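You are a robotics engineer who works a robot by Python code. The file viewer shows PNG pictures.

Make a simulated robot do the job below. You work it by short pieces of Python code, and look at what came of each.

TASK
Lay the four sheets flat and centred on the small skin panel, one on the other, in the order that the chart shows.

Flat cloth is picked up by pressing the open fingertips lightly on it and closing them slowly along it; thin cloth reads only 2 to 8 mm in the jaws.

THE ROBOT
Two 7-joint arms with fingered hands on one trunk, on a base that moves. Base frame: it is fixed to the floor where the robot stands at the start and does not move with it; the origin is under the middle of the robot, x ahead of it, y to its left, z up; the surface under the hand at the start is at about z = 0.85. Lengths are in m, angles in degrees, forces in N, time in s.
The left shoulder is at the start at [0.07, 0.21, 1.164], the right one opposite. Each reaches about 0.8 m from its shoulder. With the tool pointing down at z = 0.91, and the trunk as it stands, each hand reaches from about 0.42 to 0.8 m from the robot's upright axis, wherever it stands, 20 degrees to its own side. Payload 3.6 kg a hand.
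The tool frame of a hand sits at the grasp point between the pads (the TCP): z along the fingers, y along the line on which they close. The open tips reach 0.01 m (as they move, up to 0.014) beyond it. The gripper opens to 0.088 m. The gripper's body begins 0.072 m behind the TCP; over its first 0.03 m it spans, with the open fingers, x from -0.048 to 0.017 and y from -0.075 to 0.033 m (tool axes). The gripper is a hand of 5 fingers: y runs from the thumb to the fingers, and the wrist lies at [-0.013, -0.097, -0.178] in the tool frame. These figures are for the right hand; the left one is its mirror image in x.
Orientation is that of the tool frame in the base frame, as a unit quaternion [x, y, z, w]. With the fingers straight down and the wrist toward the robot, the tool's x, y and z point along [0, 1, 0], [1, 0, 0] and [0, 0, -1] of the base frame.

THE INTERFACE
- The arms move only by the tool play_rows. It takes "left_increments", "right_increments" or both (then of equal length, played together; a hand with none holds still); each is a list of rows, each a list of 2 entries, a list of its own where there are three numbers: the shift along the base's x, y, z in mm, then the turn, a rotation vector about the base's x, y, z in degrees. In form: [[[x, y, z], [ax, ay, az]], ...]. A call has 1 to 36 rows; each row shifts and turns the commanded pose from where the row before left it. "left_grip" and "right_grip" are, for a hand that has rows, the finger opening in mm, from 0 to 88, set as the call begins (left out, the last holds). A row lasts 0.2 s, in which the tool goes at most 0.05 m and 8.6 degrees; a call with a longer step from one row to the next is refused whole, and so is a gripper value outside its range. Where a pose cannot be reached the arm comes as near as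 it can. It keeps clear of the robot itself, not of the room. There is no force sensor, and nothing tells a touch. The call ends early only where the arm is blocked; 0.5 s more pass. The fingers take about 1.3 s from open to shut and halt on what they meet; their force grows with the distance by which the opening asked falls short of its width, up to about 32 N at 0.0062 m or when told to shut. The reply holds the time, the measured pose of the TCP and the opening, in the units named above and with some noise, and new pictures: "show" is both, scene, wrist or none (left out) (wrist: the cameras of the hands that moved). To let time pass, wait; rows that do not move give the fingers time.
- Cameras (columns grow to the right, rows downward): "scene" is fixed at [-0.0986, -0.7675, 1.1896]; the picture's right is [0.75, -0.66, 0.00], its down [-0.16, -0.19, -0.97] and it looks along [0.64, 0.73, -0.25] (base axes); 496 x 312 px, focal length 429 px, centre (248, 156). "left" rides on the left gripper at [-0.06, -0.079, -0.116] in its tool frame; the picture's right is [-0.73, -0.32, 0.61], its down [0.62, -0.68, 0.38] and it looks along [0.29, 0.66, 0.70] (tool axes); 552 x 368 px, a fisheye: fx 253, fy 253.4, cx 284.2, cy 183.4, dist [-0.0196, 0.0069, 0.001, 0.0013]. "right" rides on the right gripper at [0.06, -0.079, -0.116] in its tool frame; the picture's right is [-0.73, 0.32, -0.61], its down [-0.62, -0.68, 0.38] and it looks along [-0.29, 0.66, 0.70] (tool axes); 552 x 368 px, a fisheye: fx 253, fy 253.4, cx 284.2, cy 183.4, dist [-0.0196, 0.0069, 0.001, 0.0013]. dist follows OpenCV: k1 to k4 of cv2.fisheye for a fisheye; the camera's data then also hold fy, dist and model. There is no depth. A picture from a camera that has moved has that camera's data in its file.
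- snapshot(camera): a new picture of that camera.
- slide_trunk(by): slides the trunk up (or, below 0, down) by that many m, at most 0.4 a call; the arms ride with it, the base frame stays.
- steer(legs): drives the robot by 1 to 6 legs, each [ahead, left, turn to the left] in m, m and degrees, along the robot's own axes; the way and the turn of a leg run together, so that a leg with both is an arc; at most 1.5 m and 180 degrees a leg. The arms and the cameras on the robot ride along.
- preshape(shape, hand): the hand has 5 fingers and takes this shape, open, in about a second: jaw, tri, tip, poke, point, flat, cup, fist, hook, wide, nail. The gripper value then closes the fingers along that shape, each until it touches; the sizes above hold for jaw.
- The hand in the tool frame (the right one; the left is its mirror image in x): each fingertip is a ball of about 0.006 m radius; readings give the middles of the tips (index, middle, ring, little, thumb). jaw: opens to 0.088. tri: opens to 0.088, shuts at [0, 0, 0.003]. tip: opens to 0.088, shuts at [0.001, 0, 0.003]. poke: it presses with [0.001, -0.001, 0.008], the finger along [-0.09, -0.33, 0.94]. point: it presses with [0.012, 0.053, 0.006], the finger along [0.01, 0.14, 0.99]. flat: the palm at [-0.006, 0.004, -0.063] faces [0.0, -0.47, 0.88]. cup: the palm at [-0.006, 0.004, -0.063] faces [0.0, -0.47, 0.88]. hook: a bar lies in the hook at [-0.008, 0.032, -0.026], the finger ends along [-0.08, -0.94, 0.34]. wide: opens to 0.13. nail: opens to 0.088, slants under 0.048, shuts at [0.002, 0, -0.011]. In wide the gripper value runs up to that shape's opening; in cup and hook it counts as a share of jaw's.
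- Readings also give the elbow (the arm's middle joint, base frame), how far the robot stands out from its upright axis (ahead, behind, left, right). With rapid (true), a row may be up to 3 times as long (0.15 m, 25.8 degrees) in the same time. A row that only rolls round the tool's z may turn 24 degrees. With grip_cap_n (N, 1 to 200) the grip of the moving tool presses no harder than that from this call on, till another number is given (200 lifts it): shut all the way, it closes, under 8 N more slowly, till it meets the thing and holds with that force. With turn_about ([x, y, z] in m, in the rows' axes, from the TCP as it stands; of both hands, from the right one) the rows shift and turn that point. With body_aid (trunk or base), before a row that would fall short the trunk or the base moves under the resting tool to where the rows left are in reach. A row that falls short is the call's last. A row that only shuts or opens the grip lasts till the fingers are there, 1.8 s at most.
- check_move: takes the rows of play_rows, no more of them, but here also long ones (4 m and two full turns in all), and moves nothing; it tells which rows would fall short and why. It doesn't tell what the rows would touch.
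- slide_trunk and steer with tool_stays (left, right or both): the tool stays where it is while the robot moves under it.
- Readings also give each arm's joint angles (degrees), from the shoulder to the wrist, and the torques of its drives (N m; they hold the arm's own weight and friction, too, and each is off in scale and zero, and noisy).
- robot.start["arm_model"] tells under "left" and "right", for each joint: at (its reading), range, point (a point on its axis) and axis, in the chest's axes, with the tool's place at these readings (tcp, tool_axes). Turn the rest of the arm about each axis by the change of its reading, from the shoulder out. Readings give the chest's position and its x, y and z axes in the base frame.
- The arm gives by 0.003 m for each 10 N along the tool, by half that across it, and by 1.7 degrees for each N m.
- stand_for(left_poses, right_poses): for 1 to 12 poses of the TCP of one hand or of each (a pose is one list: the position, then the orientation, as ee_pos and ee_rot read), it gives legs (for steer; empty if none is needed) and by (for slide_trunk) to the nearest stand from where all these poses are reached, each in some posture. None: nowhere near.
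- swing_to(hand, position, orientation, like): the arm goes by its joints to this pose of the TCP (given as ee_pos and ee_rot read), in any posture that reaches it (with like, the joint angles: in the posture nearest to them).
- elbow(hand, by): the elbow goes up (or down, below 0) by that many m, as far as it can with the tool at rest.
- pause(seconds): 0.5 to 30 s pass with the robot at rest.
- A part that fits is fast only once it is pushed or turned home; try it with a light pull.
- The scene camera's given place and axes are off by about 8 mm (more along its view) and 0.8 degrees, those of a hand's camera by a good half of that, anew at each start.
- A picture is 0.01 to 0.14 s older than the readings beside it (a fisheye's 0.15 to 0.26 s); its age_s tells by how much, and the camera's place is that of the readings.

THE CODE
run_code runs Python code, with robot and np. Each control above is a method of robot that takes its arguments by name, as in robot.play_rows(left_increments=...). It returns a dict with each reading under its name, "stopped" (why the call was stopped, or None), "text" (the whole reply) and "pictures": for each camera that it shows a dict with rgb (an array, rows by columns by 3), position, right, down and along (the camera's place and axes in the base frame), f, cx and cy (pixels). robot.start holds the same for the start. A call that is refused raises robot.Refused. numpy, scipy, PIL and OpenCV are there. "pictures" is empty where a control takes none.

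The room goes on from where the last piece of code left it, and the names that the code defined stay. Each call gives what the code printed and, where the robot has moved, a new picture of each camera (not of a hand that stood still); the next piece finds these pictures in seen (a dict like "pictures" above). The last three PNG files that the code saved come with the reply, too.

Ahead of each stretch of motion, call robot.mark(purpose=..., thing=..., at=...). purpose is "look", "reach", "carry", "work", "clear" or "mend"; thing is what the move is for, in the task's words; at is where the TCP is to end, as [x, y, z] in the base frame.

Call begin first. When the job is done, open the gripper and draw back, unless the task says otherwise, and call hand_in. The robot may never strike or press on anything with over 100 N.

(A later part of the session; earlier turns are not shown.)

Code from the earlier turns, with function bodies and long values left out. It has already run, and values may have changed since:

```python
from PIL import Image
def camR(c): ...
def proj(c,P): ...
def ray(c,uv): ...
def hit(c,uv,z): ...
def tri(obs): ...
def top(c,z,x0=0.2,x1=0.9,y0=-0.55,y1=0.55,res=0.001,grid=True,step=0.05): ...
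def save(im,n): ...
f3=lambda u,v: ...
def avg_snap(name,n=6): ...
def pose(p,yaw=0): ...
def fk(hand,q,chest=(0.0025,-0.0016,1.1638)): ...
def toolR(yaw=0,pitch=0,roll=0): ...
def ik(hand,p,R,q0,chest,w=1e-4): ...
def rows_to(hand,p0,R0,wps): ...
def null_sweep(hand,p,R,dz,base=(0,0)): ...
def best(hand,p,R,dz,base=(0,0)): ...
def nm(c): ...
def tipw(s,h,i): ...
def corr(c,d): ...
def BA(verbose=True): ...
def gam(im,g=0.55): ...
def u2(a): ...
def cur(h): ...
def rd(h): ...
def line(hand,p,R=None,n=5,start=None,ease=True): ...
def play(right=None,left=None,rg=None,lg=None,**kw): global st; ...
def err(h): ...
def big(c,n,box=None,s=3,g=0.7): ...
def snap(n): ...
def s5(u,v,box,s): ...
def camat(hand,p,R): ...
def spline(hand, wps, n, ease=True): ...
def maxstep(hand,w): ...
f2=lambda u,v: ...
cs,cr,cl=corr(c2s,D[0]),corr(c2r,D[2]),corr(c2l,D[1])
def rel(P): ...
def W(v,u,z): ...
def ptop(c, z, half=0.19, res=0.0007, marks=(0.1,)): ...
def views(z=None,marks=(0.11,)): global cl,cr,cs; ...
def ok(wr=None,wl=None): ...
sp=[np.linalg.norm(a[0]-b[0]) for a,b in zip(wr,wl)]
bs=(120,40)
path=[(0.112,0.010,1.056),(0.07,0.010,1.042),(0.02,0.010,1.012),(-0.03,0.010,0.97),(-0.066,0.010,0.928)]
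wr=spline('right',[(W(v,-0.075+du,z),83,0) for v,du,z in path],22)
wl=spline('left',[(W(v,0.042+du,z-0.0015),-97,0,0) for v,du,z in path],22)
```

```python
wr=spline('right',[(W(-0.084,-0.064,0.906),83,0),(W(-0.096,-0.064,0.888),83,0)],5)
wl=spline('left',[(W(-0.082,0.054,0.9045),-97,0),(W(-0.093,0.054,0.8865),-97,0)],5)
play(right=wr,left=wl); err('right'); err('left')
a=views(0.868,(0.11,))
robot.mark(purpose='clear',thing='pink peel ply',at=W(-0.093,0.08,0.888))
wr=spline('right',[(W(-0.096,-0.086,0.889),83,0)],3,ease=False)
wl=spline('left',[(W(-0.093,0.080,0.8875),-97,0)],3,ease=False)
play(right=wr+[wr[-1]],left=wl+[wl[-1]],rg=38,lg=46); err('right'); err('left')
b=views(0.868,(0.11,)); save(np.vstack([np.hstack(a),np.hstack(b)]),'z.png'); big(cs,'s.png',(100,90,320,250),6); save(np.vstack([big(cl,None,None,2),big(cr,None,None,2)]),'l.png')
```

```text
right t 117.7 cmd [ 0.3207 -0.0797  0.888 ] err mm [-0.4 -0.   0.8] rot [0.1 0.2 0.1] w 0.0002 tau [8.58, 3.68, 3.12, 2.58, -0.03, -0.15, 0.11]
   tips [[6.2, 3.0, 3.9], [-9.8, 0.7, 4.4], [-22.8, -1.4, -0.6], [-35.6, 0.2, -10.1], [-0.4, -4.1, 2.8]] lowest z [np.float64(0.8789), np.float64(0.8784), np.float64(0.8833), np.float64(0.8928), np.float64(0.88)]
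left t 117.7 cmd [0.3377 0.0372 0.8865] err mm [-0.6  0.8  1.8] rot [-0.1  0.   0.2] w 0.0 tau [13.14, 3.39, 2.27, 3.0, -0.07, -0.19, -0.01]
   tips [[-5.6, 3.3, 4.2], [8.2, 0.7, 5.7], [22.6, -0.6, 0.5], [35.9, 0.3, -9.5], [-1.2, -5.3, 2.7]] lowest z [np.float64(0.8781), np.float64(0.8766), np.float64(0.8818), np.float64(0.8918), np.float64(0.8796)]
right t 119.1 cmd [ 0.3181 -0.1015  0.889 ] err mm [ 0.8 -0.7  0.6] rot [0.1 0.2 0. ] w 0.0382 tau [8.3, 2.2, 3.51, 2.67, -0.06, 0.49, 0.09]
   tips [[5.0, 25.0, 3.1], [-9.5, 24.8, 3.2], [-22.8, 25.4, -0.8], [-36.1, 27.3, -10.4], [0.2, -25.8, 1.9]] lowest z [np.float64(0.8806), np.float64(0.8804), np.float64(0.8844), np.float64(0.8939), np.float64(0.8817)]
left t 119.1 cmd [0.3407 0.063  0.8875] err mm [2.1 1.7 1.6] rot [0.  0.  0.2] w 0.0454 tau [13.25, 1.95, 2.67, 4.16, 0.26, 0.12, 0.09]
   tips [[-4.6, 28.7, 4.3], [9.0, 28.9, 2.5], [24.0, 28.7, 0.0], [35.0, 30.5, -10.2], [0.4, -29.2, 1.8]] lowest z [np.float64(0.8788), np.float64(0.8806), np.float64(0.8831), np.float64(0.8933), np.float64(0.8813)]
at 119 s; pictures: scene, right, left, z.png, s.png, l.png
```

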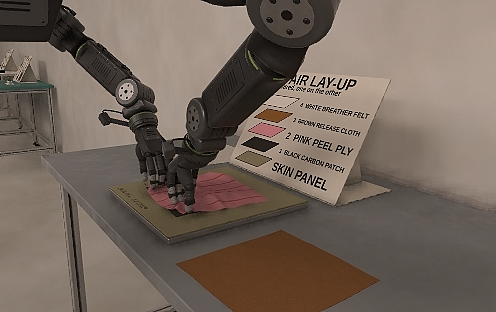

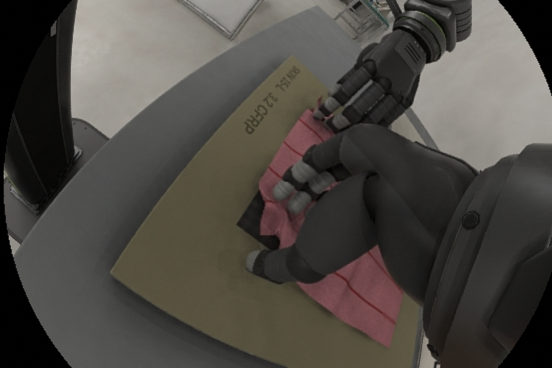

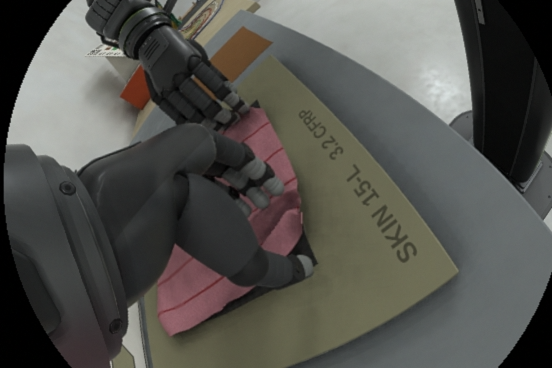

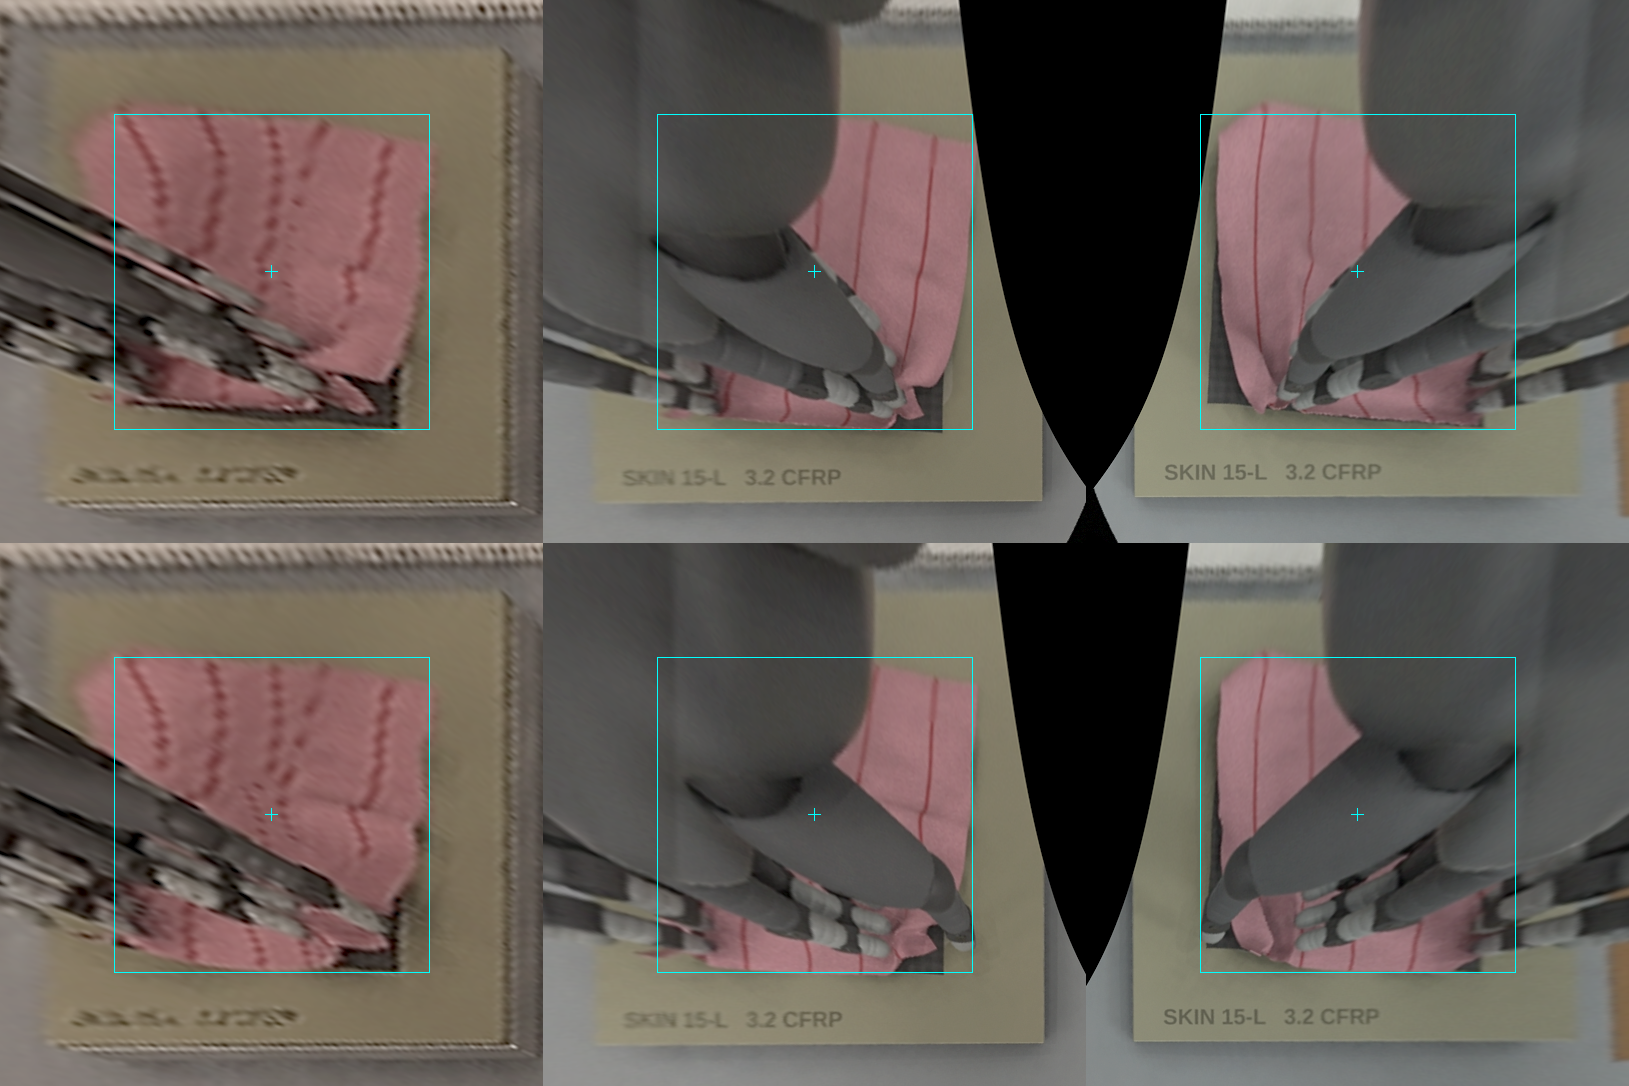

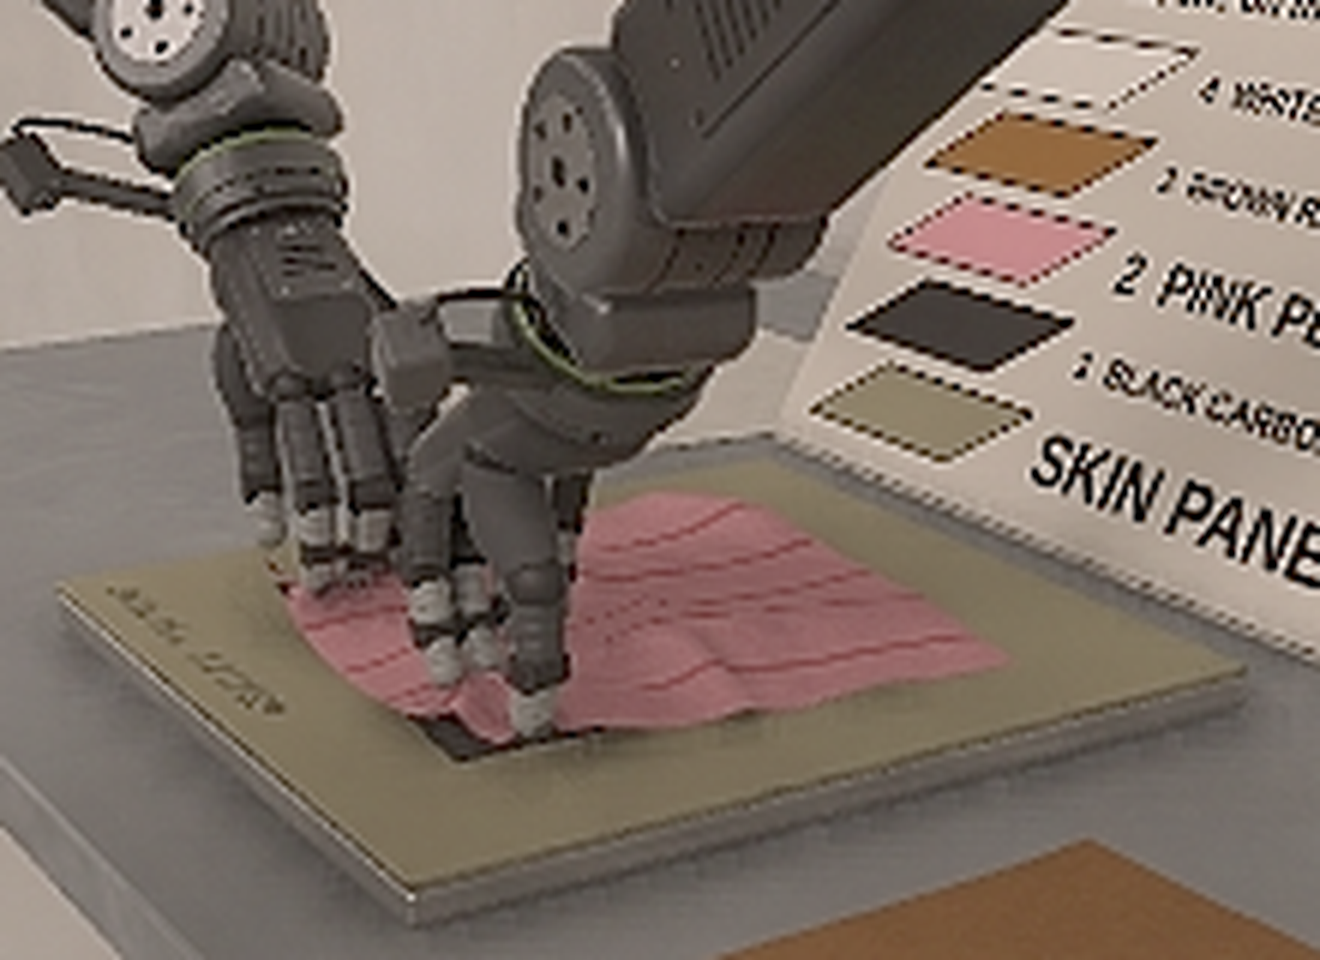

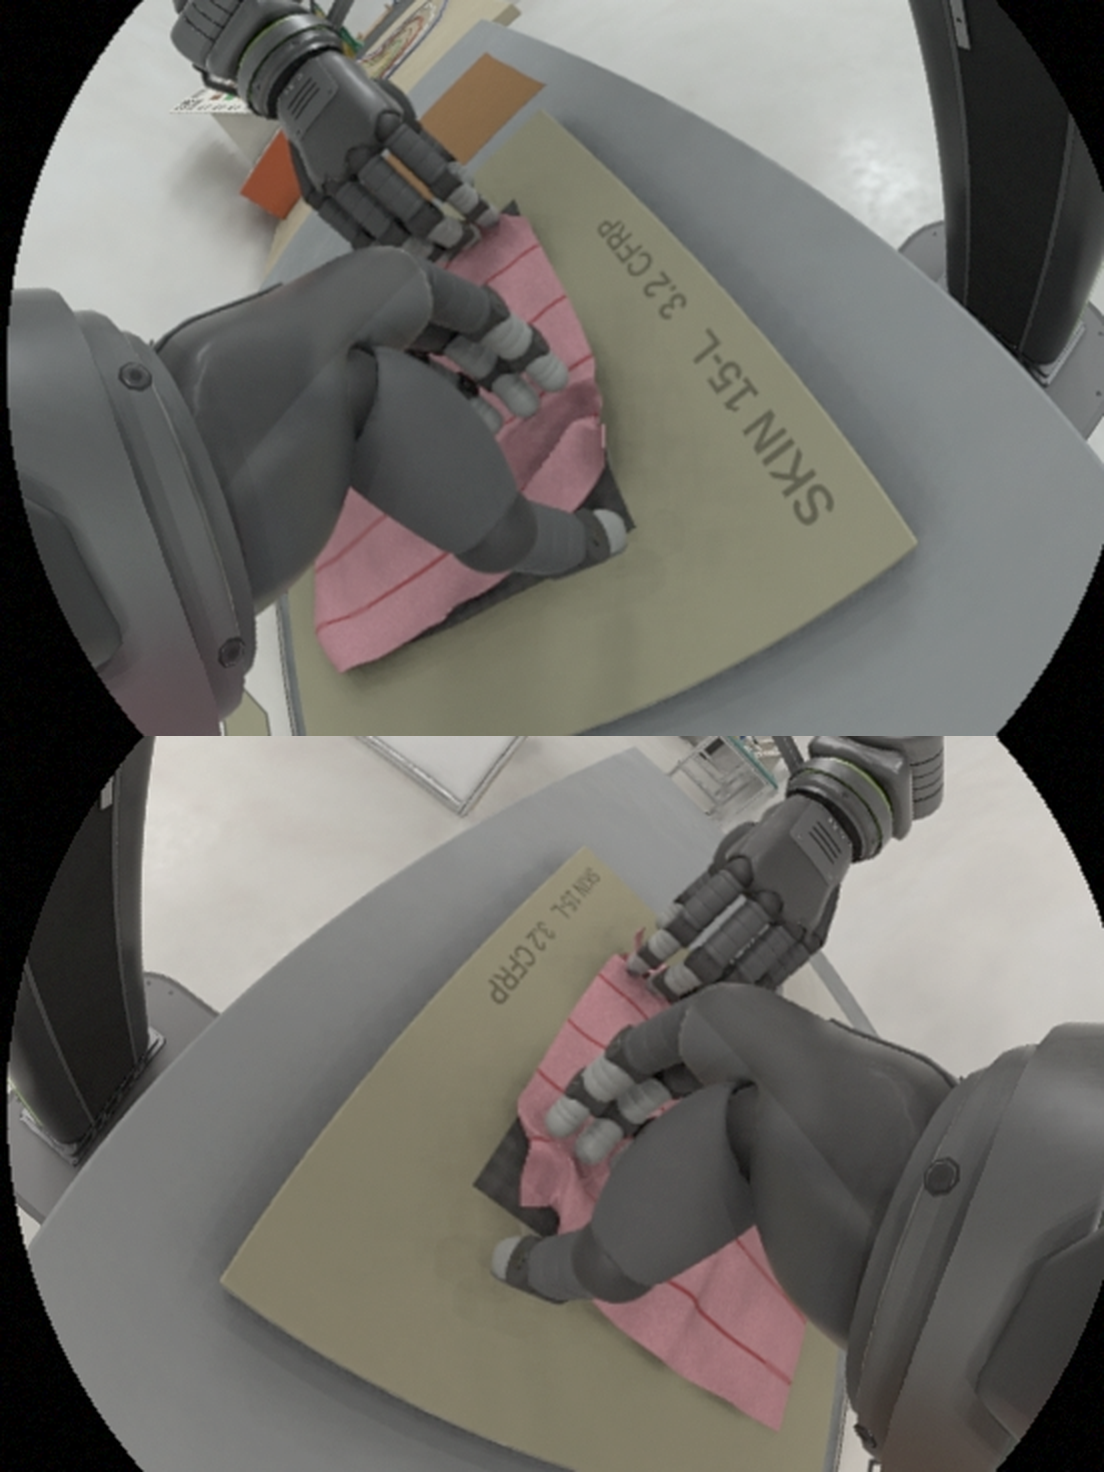

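```python
L,_=avg_snap('left',4); R_,_=avg_snap('right',4); S_,_=avg_snap('scene',4)
save(np.hstack([big(L,None,(220,150,340,300),7),big(R_,None,(220,160,340,310),7)]),'l.png')
save(np.hstack([big(L,None,(200,80,290,150),9),big(R_,None,(280,80,370,150),9)]),'r.png')
big(S_,'s.png',(130,160,280,230),10)
```

```text
at 119 s; pictures: l.png, r.png, s.png
```

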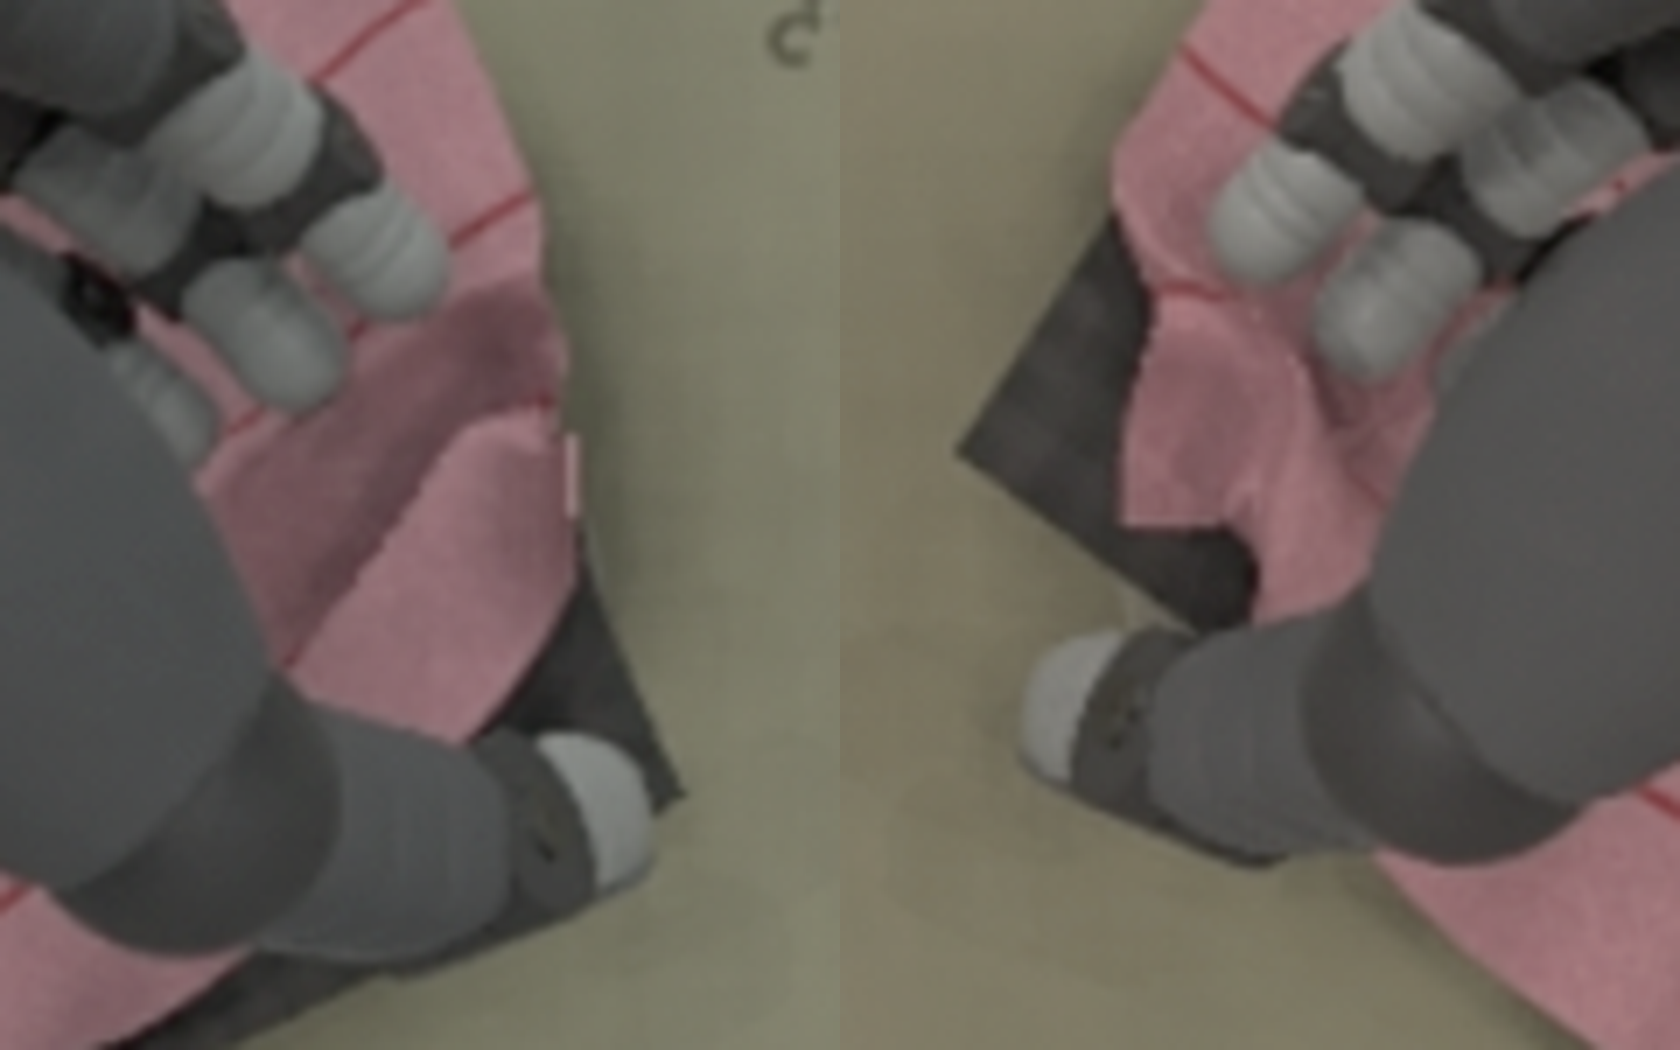

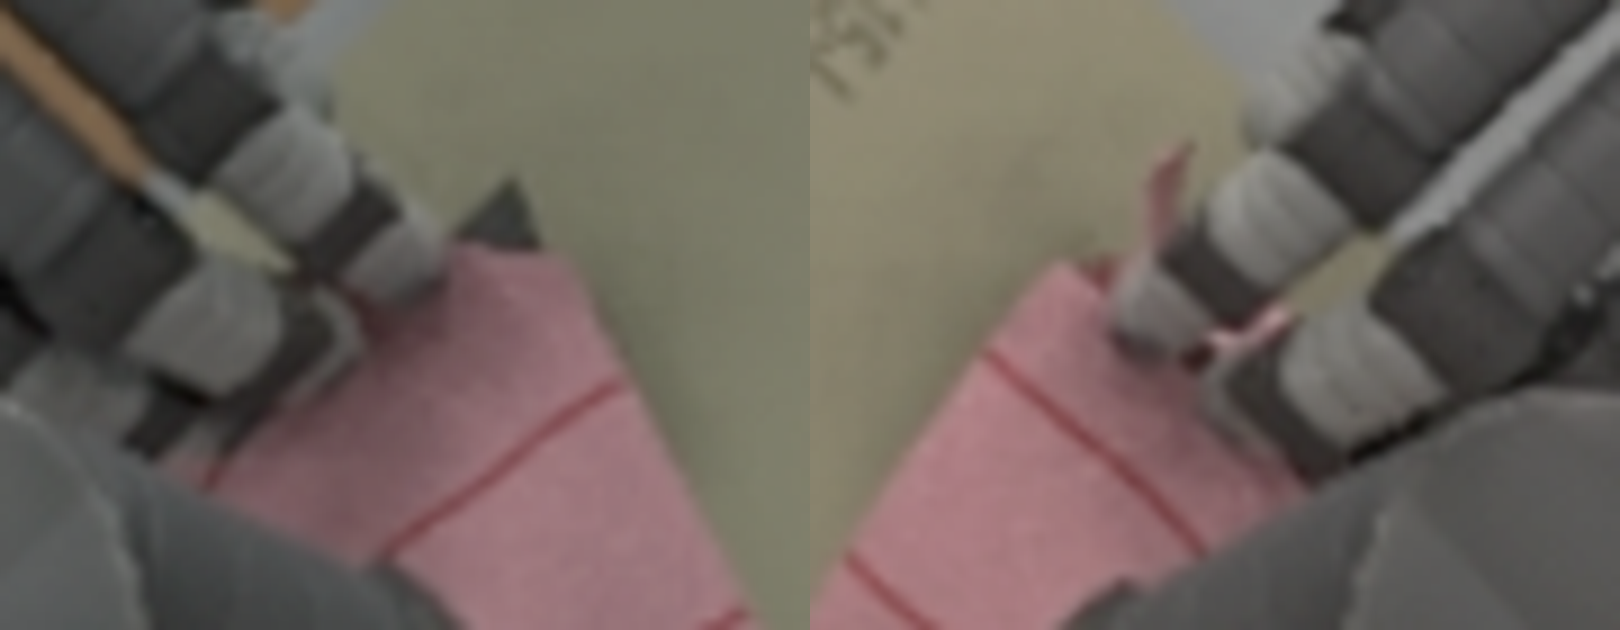

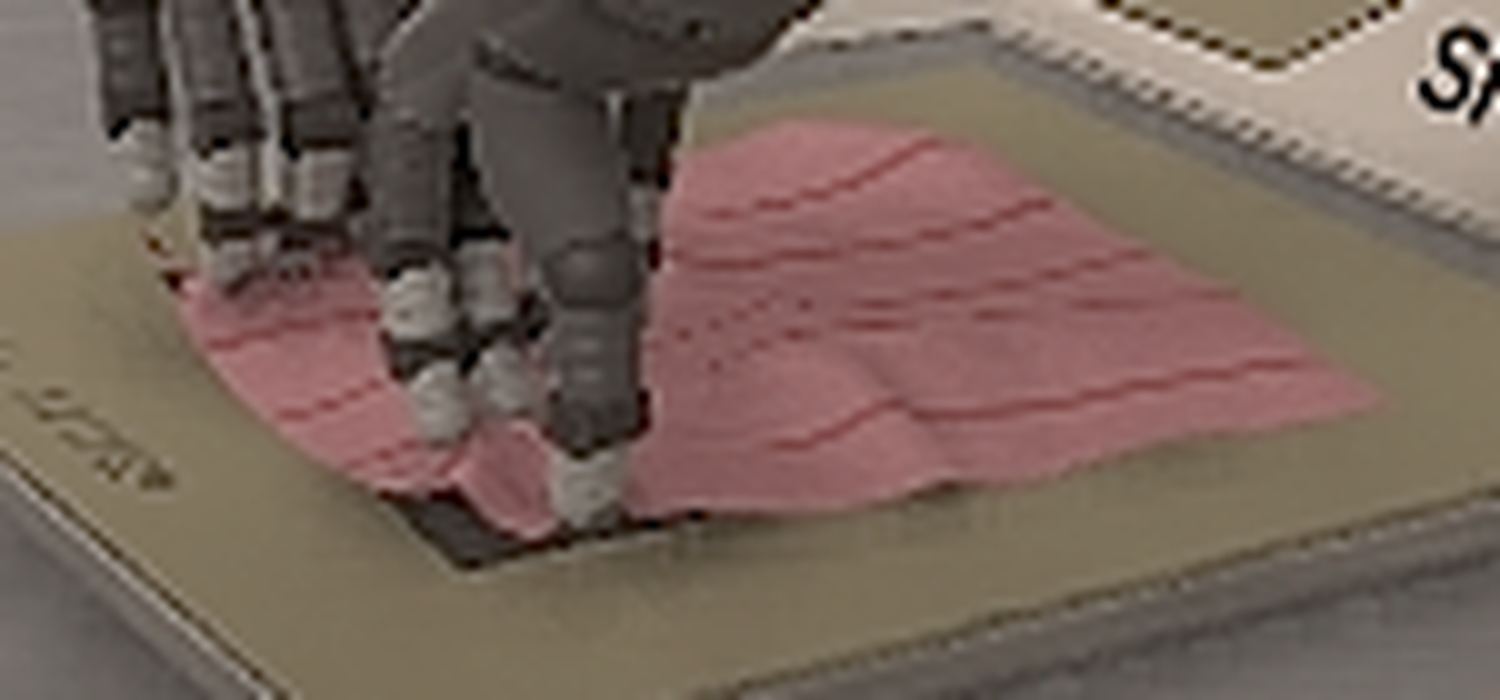

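```python
robot.mark(purpose='work',thing='pink peel ply',at=W(-0.101,-0.126,0.878))
wl=spline('left',[(W(-0.090,0.072,0.877),-97,4)],3)
wr=spline('right',[(W(-0.097,-0.078,0.8795),83,4)],3)
play(right=wr,left=wl); err('right'); err('left')
play(right=spline('right',[(W(-0.100,-0.122,0.8785),83,4)],7)); err('right')
b=views(0.868,(0.11,)); save(np.hstack(b),'z.png'); big(cs,'s.png',(130,160,280,230),10); save(np.hstack([big(cl,None,(220,150,340,300),7),big(cr,None,(220,160,340,310),7)]),'l.png')
```

```text
right t 120.4 cmd [ 0.3181 -0.0934  0.8795] err mm [ 0.5  0.2 -0.3] rot [-0.1 -0.  -0. ] w 0.0382 tau [9.47, 1.33, 3.55, 2.81, 0.05, 0.46, 0.08]
   tips [[5.0, 25.0, 3.1], [-9.5, 24.8, 3.2], [-22.8, 25.4, -0.8], [-36.1, 27.3, -10.4], [0.2, -25.8, 1.9]] lowest z [np.float64(0.8683), np.float64(0.8682), np.float64(0.8722), np.float64(0.8816), np.float64(0.8732)]
left t 120.4 cmd [0.3428 0.0547 0.877 ] err mm [0.9 1.  0.9] rot [-0.1 -0.1  0.2] w 0.0455 tau [11.91, 0.83, 2.17, 4.14, 0.14, 0.0, 0.03]
   tips [[-4.6, 28.7, 4.3], [9.0, 28.9, 2.5], [24.0, 28.7, 0.0], [35.0, 30.5, -10.2], [0.3, -29.2, 3.0]] lowest z [np.float64(0.8656), np.float64(0.8675), np.float64(0.87), np.float64(0.8801), np.float64(0.8709)]
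right t 122.4 cmd [ 0.3099 -0.1368  0.8785] err mm [ 0.1 -0.2 -0.5] rot [-0. -0.  0.] w 0.0375 tau [8.29, 2.46, 3.68, 2.89, -0.06, 0.32, 0.14]
   tips [[5.0, 25.0, 3.1], [-9.1, 23.0, 2.9], [-22.8, 25.4, -0.8], [-36.1, 27.3, -10.4], [0.2, -25.8, 1.9]] lowest z [np.float64(0.8672), np.float64(0.8675), np.float64(0.871), np.float64(0.8805), np.float64(0.8719)]
at 123 s; pictures: scene, right, left, z.png, s.png, l.png
```

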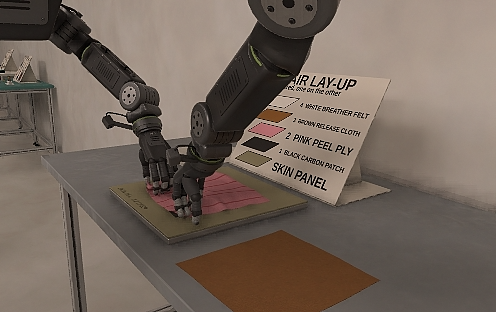

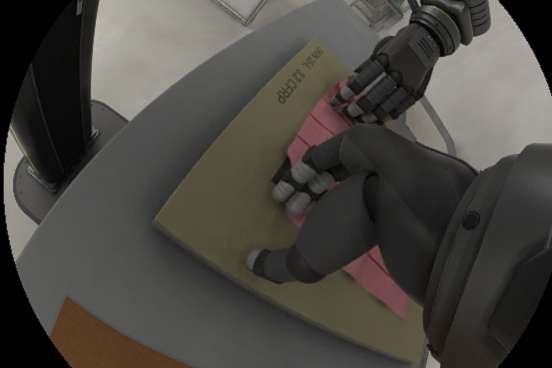

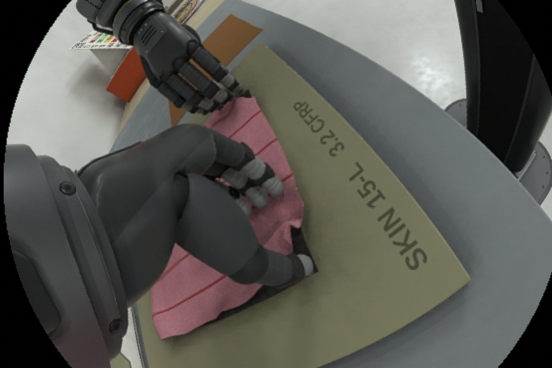

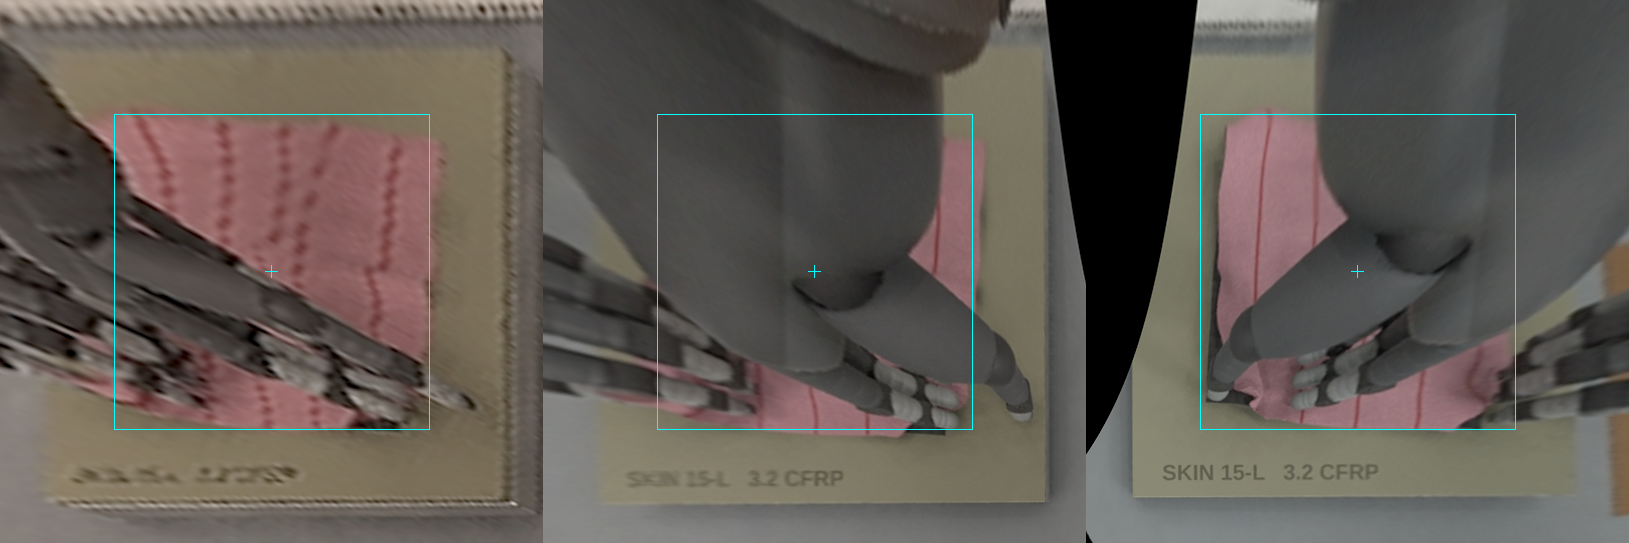

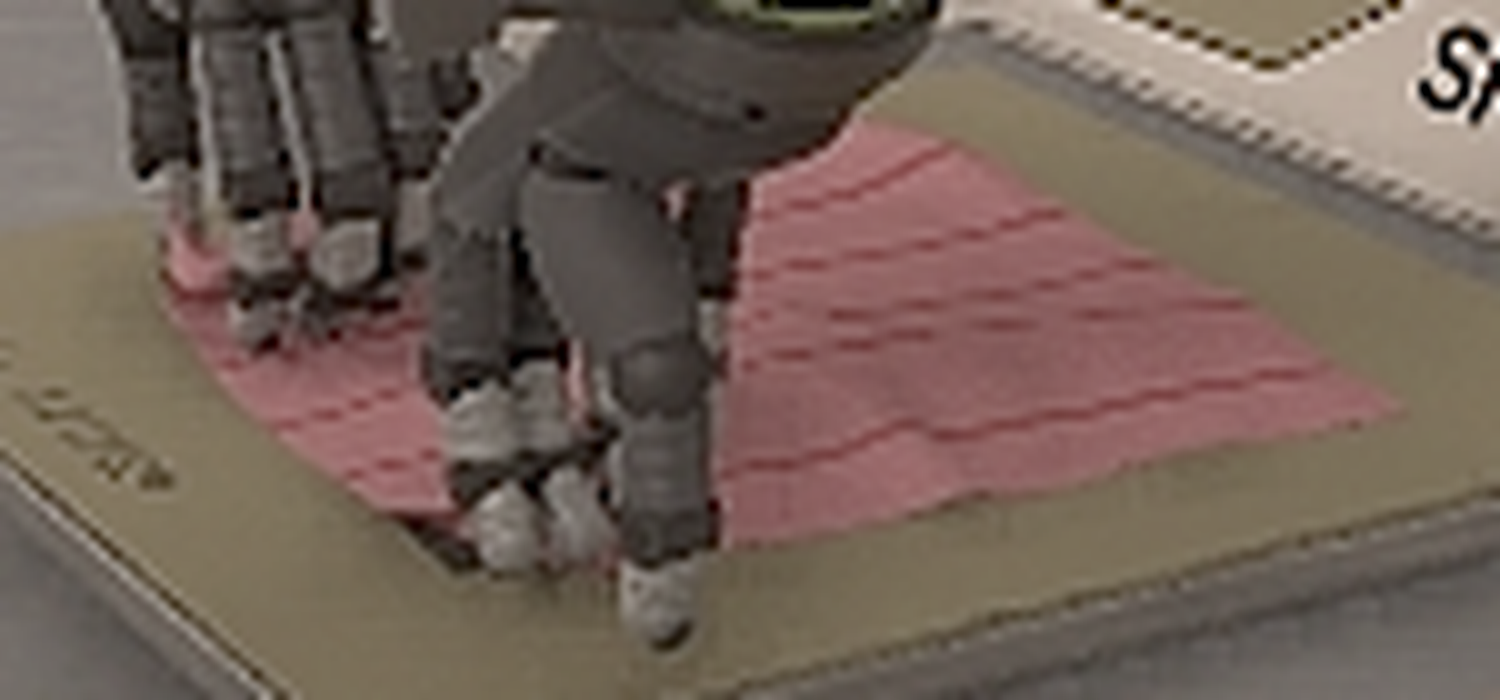

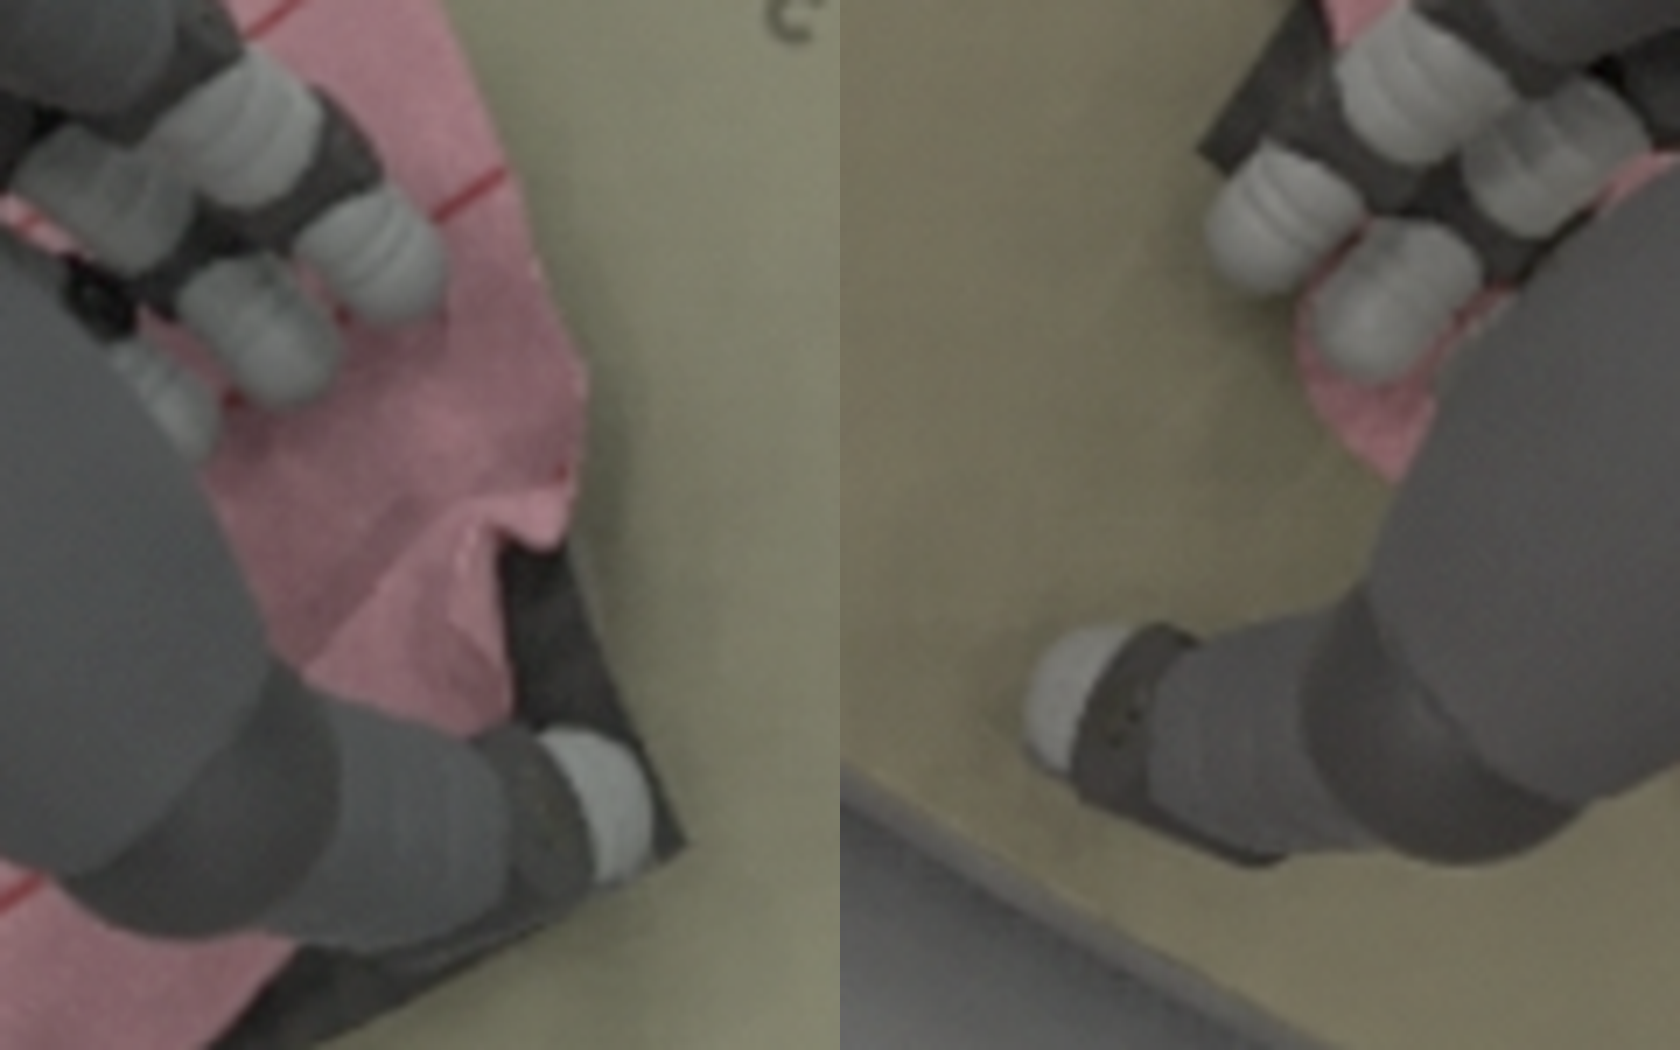

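```python
robot.mark(purpose='work',thing='pink peel ply',at=W(-0.085,0.135,0.879))
wr=spline('right',[(W(-0.098,-0.118,0.890),83,4),(W(-0.088,-0.075,0.890),83,4),(W(-0.087,-0.066,0.877),83,4)],6)
play(right=wr); err('right')
a=big(snap('right'),None,(220,160,340,310),7)
play(left=spline('left',[(W(-0.090,0.080,0.8795),-97,4),(W(-0.088,0.138,0.879),-97,4)],9)); err('left')
b=views(0.868,(0.11,)); save(np.hstack(b),'z.png'); big(cs,'s.png',(130,160,280,230),10); save(np.hstack([big(cl,None,(220,150,340,300),7),a]),'l.png')
```

```text
right t 124.4 cmd [ 0.3294 -0.0827  0.877 ] err mm [1.2 0.1 1.3] rot [ 0.1 -0.1  0. ] w 0.0379 tau [7.95, 1.48, 3.09, 2.16, -0.06, 0.24, 0.11]
   tips [[5.1, 24.2, 3.4], [-9.3, 24.0, 3.3], [-22.8, 25.4, -0.8], [-36.1, 27.3, -10.4], [0.2, -25.8, 1.9]] lowest z [np.float64(0.8673), np.float64(0.8674), np.float64(0.8714), np.float64(0.8809), np.float64(0.8722)]
left t 127.0 cmd [0.3526 0.12   0.879 ] err mm [-1.1  0.7  0.3] rot [ 0.  -0.1  0.1] w 0.0459 tau [13.09, 3.32, 2.71, 3.95, 0.35, 0.06, 0.04]
   tips [[-5.4, 28.9, 2.6], [8.7, 28.5, 2.7], [24.0, 28.7, 0.0], [35.0, 30.5, -10.2], [0.3, -29.2, 3.0]] lowest z [np.float64(0.8687), np.float64(0.8686), np.float64(0.8713), np.float64(0.8814), np.float64(0.8724)]
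at 127 s; pictures: scene, right, left, z.png, s.png, l.png
```

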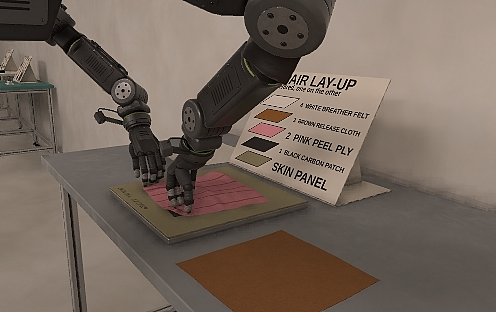

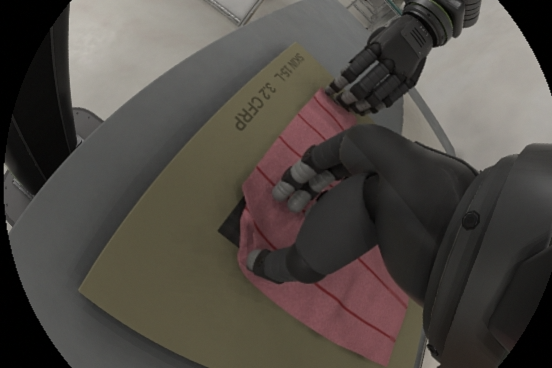

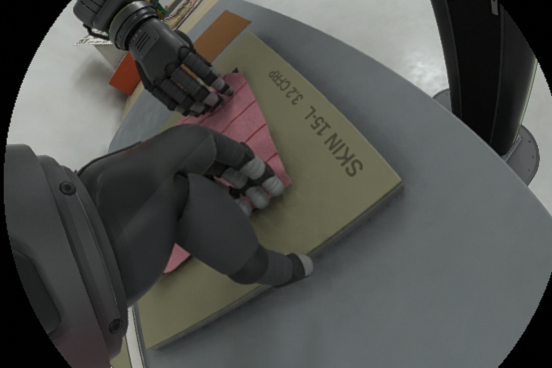

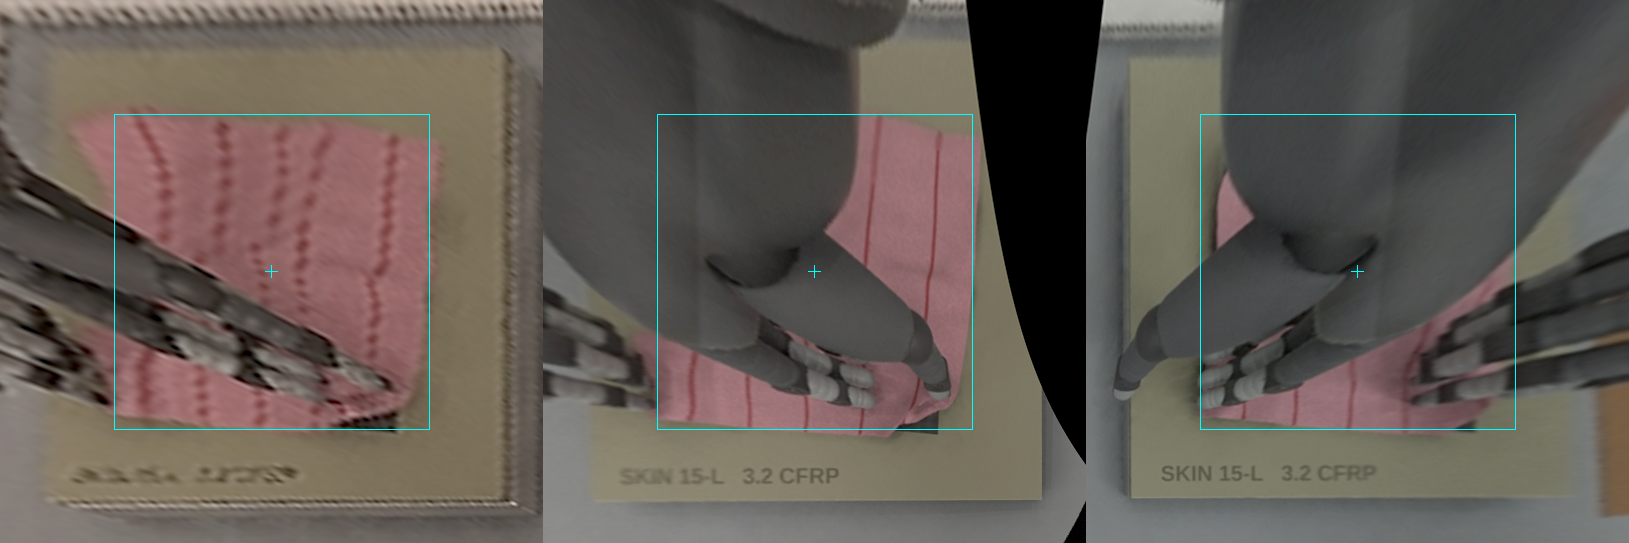

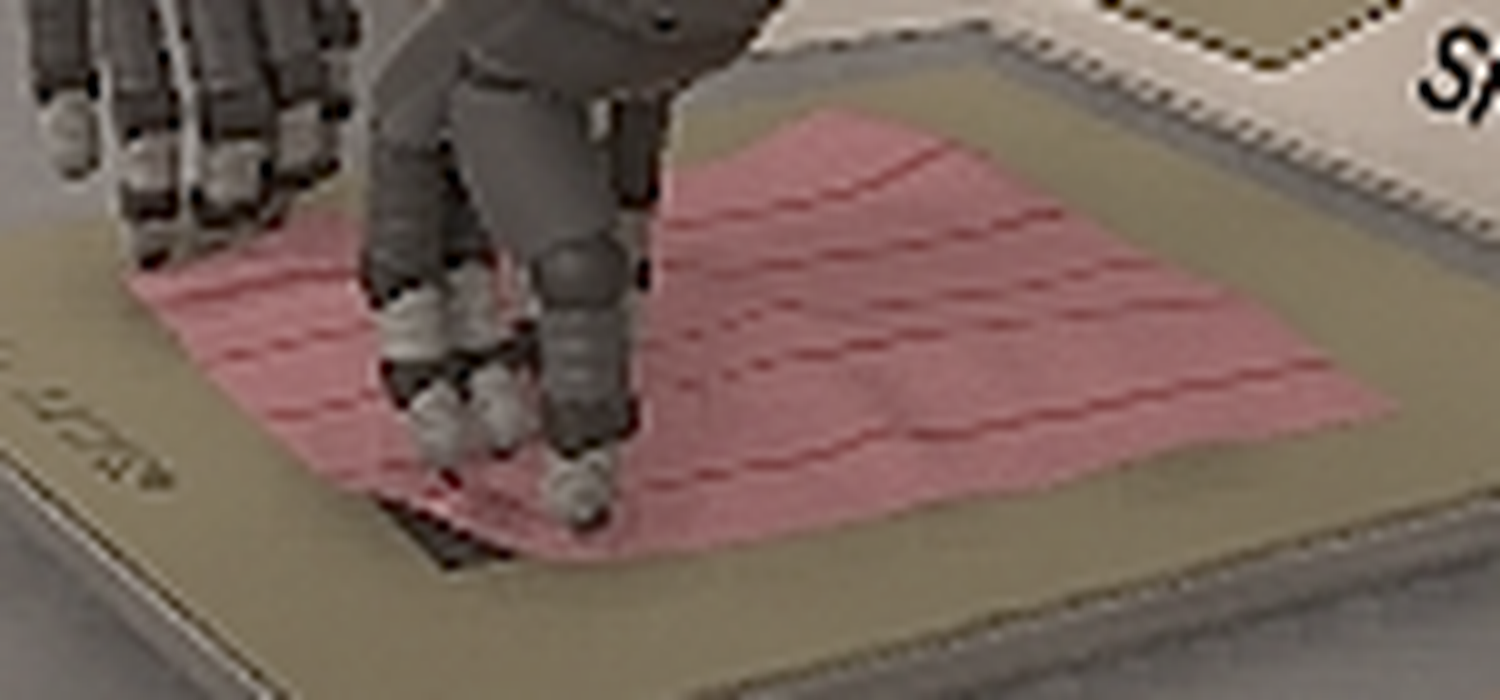

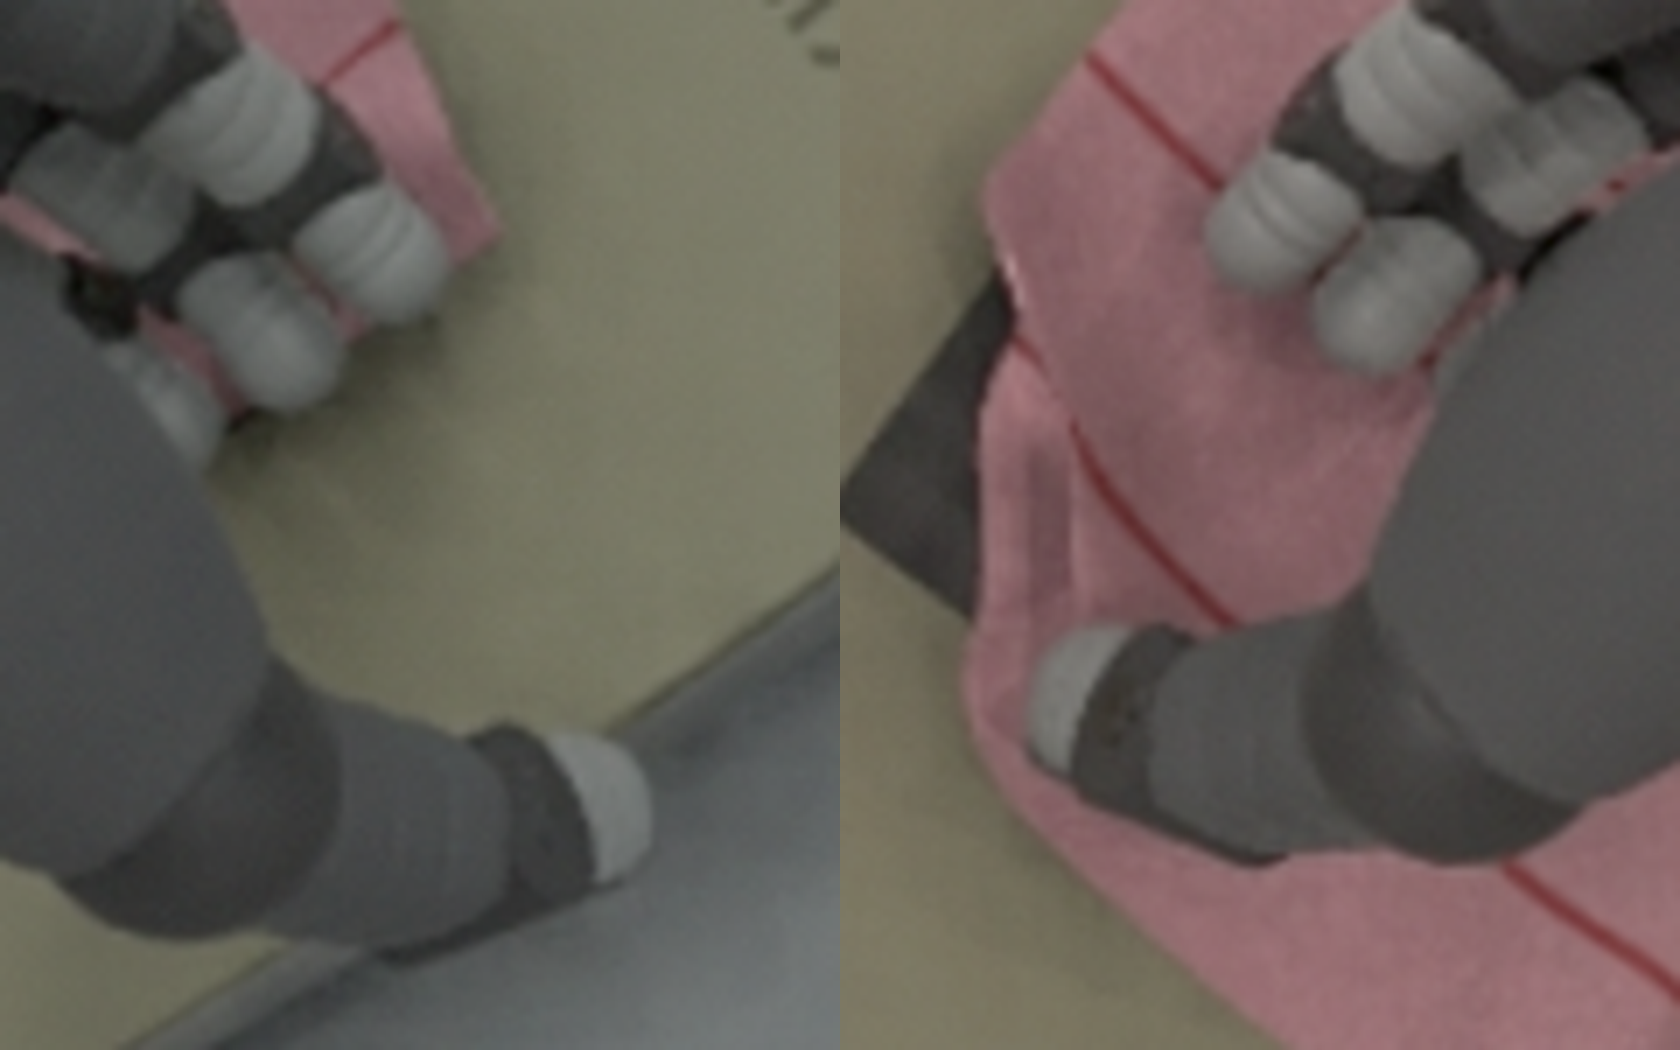

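```python
R_,_=avg_snap('right',10); S_,_=avg_snap('scene',8); L,_=avg_snap('left',6)
def enh(c,box,s):
    im=c['rgb'][box[1]:box[3],box[0]:box[2]].astype(float)
    lo,hi=np.percentile(im,2),np.percentile(im,99.5); im=np.clip((im-lo)/(hi-lo),0,1)*255
    return np.array(Image.fromarray(im.astype(np.uint8)).resize((im.shape[1]*s,im.shape[0]*s),Image.BICUBIC))
save(enh(R_,(210,170,290,295),10),'r.png'); save(np.hstack([enh(S_,(155,190,215,225),14),enh(L,(205,58,265,93),14)]),'s.png')
```

```text
at 127 s; pictures: r.png, s.png
```

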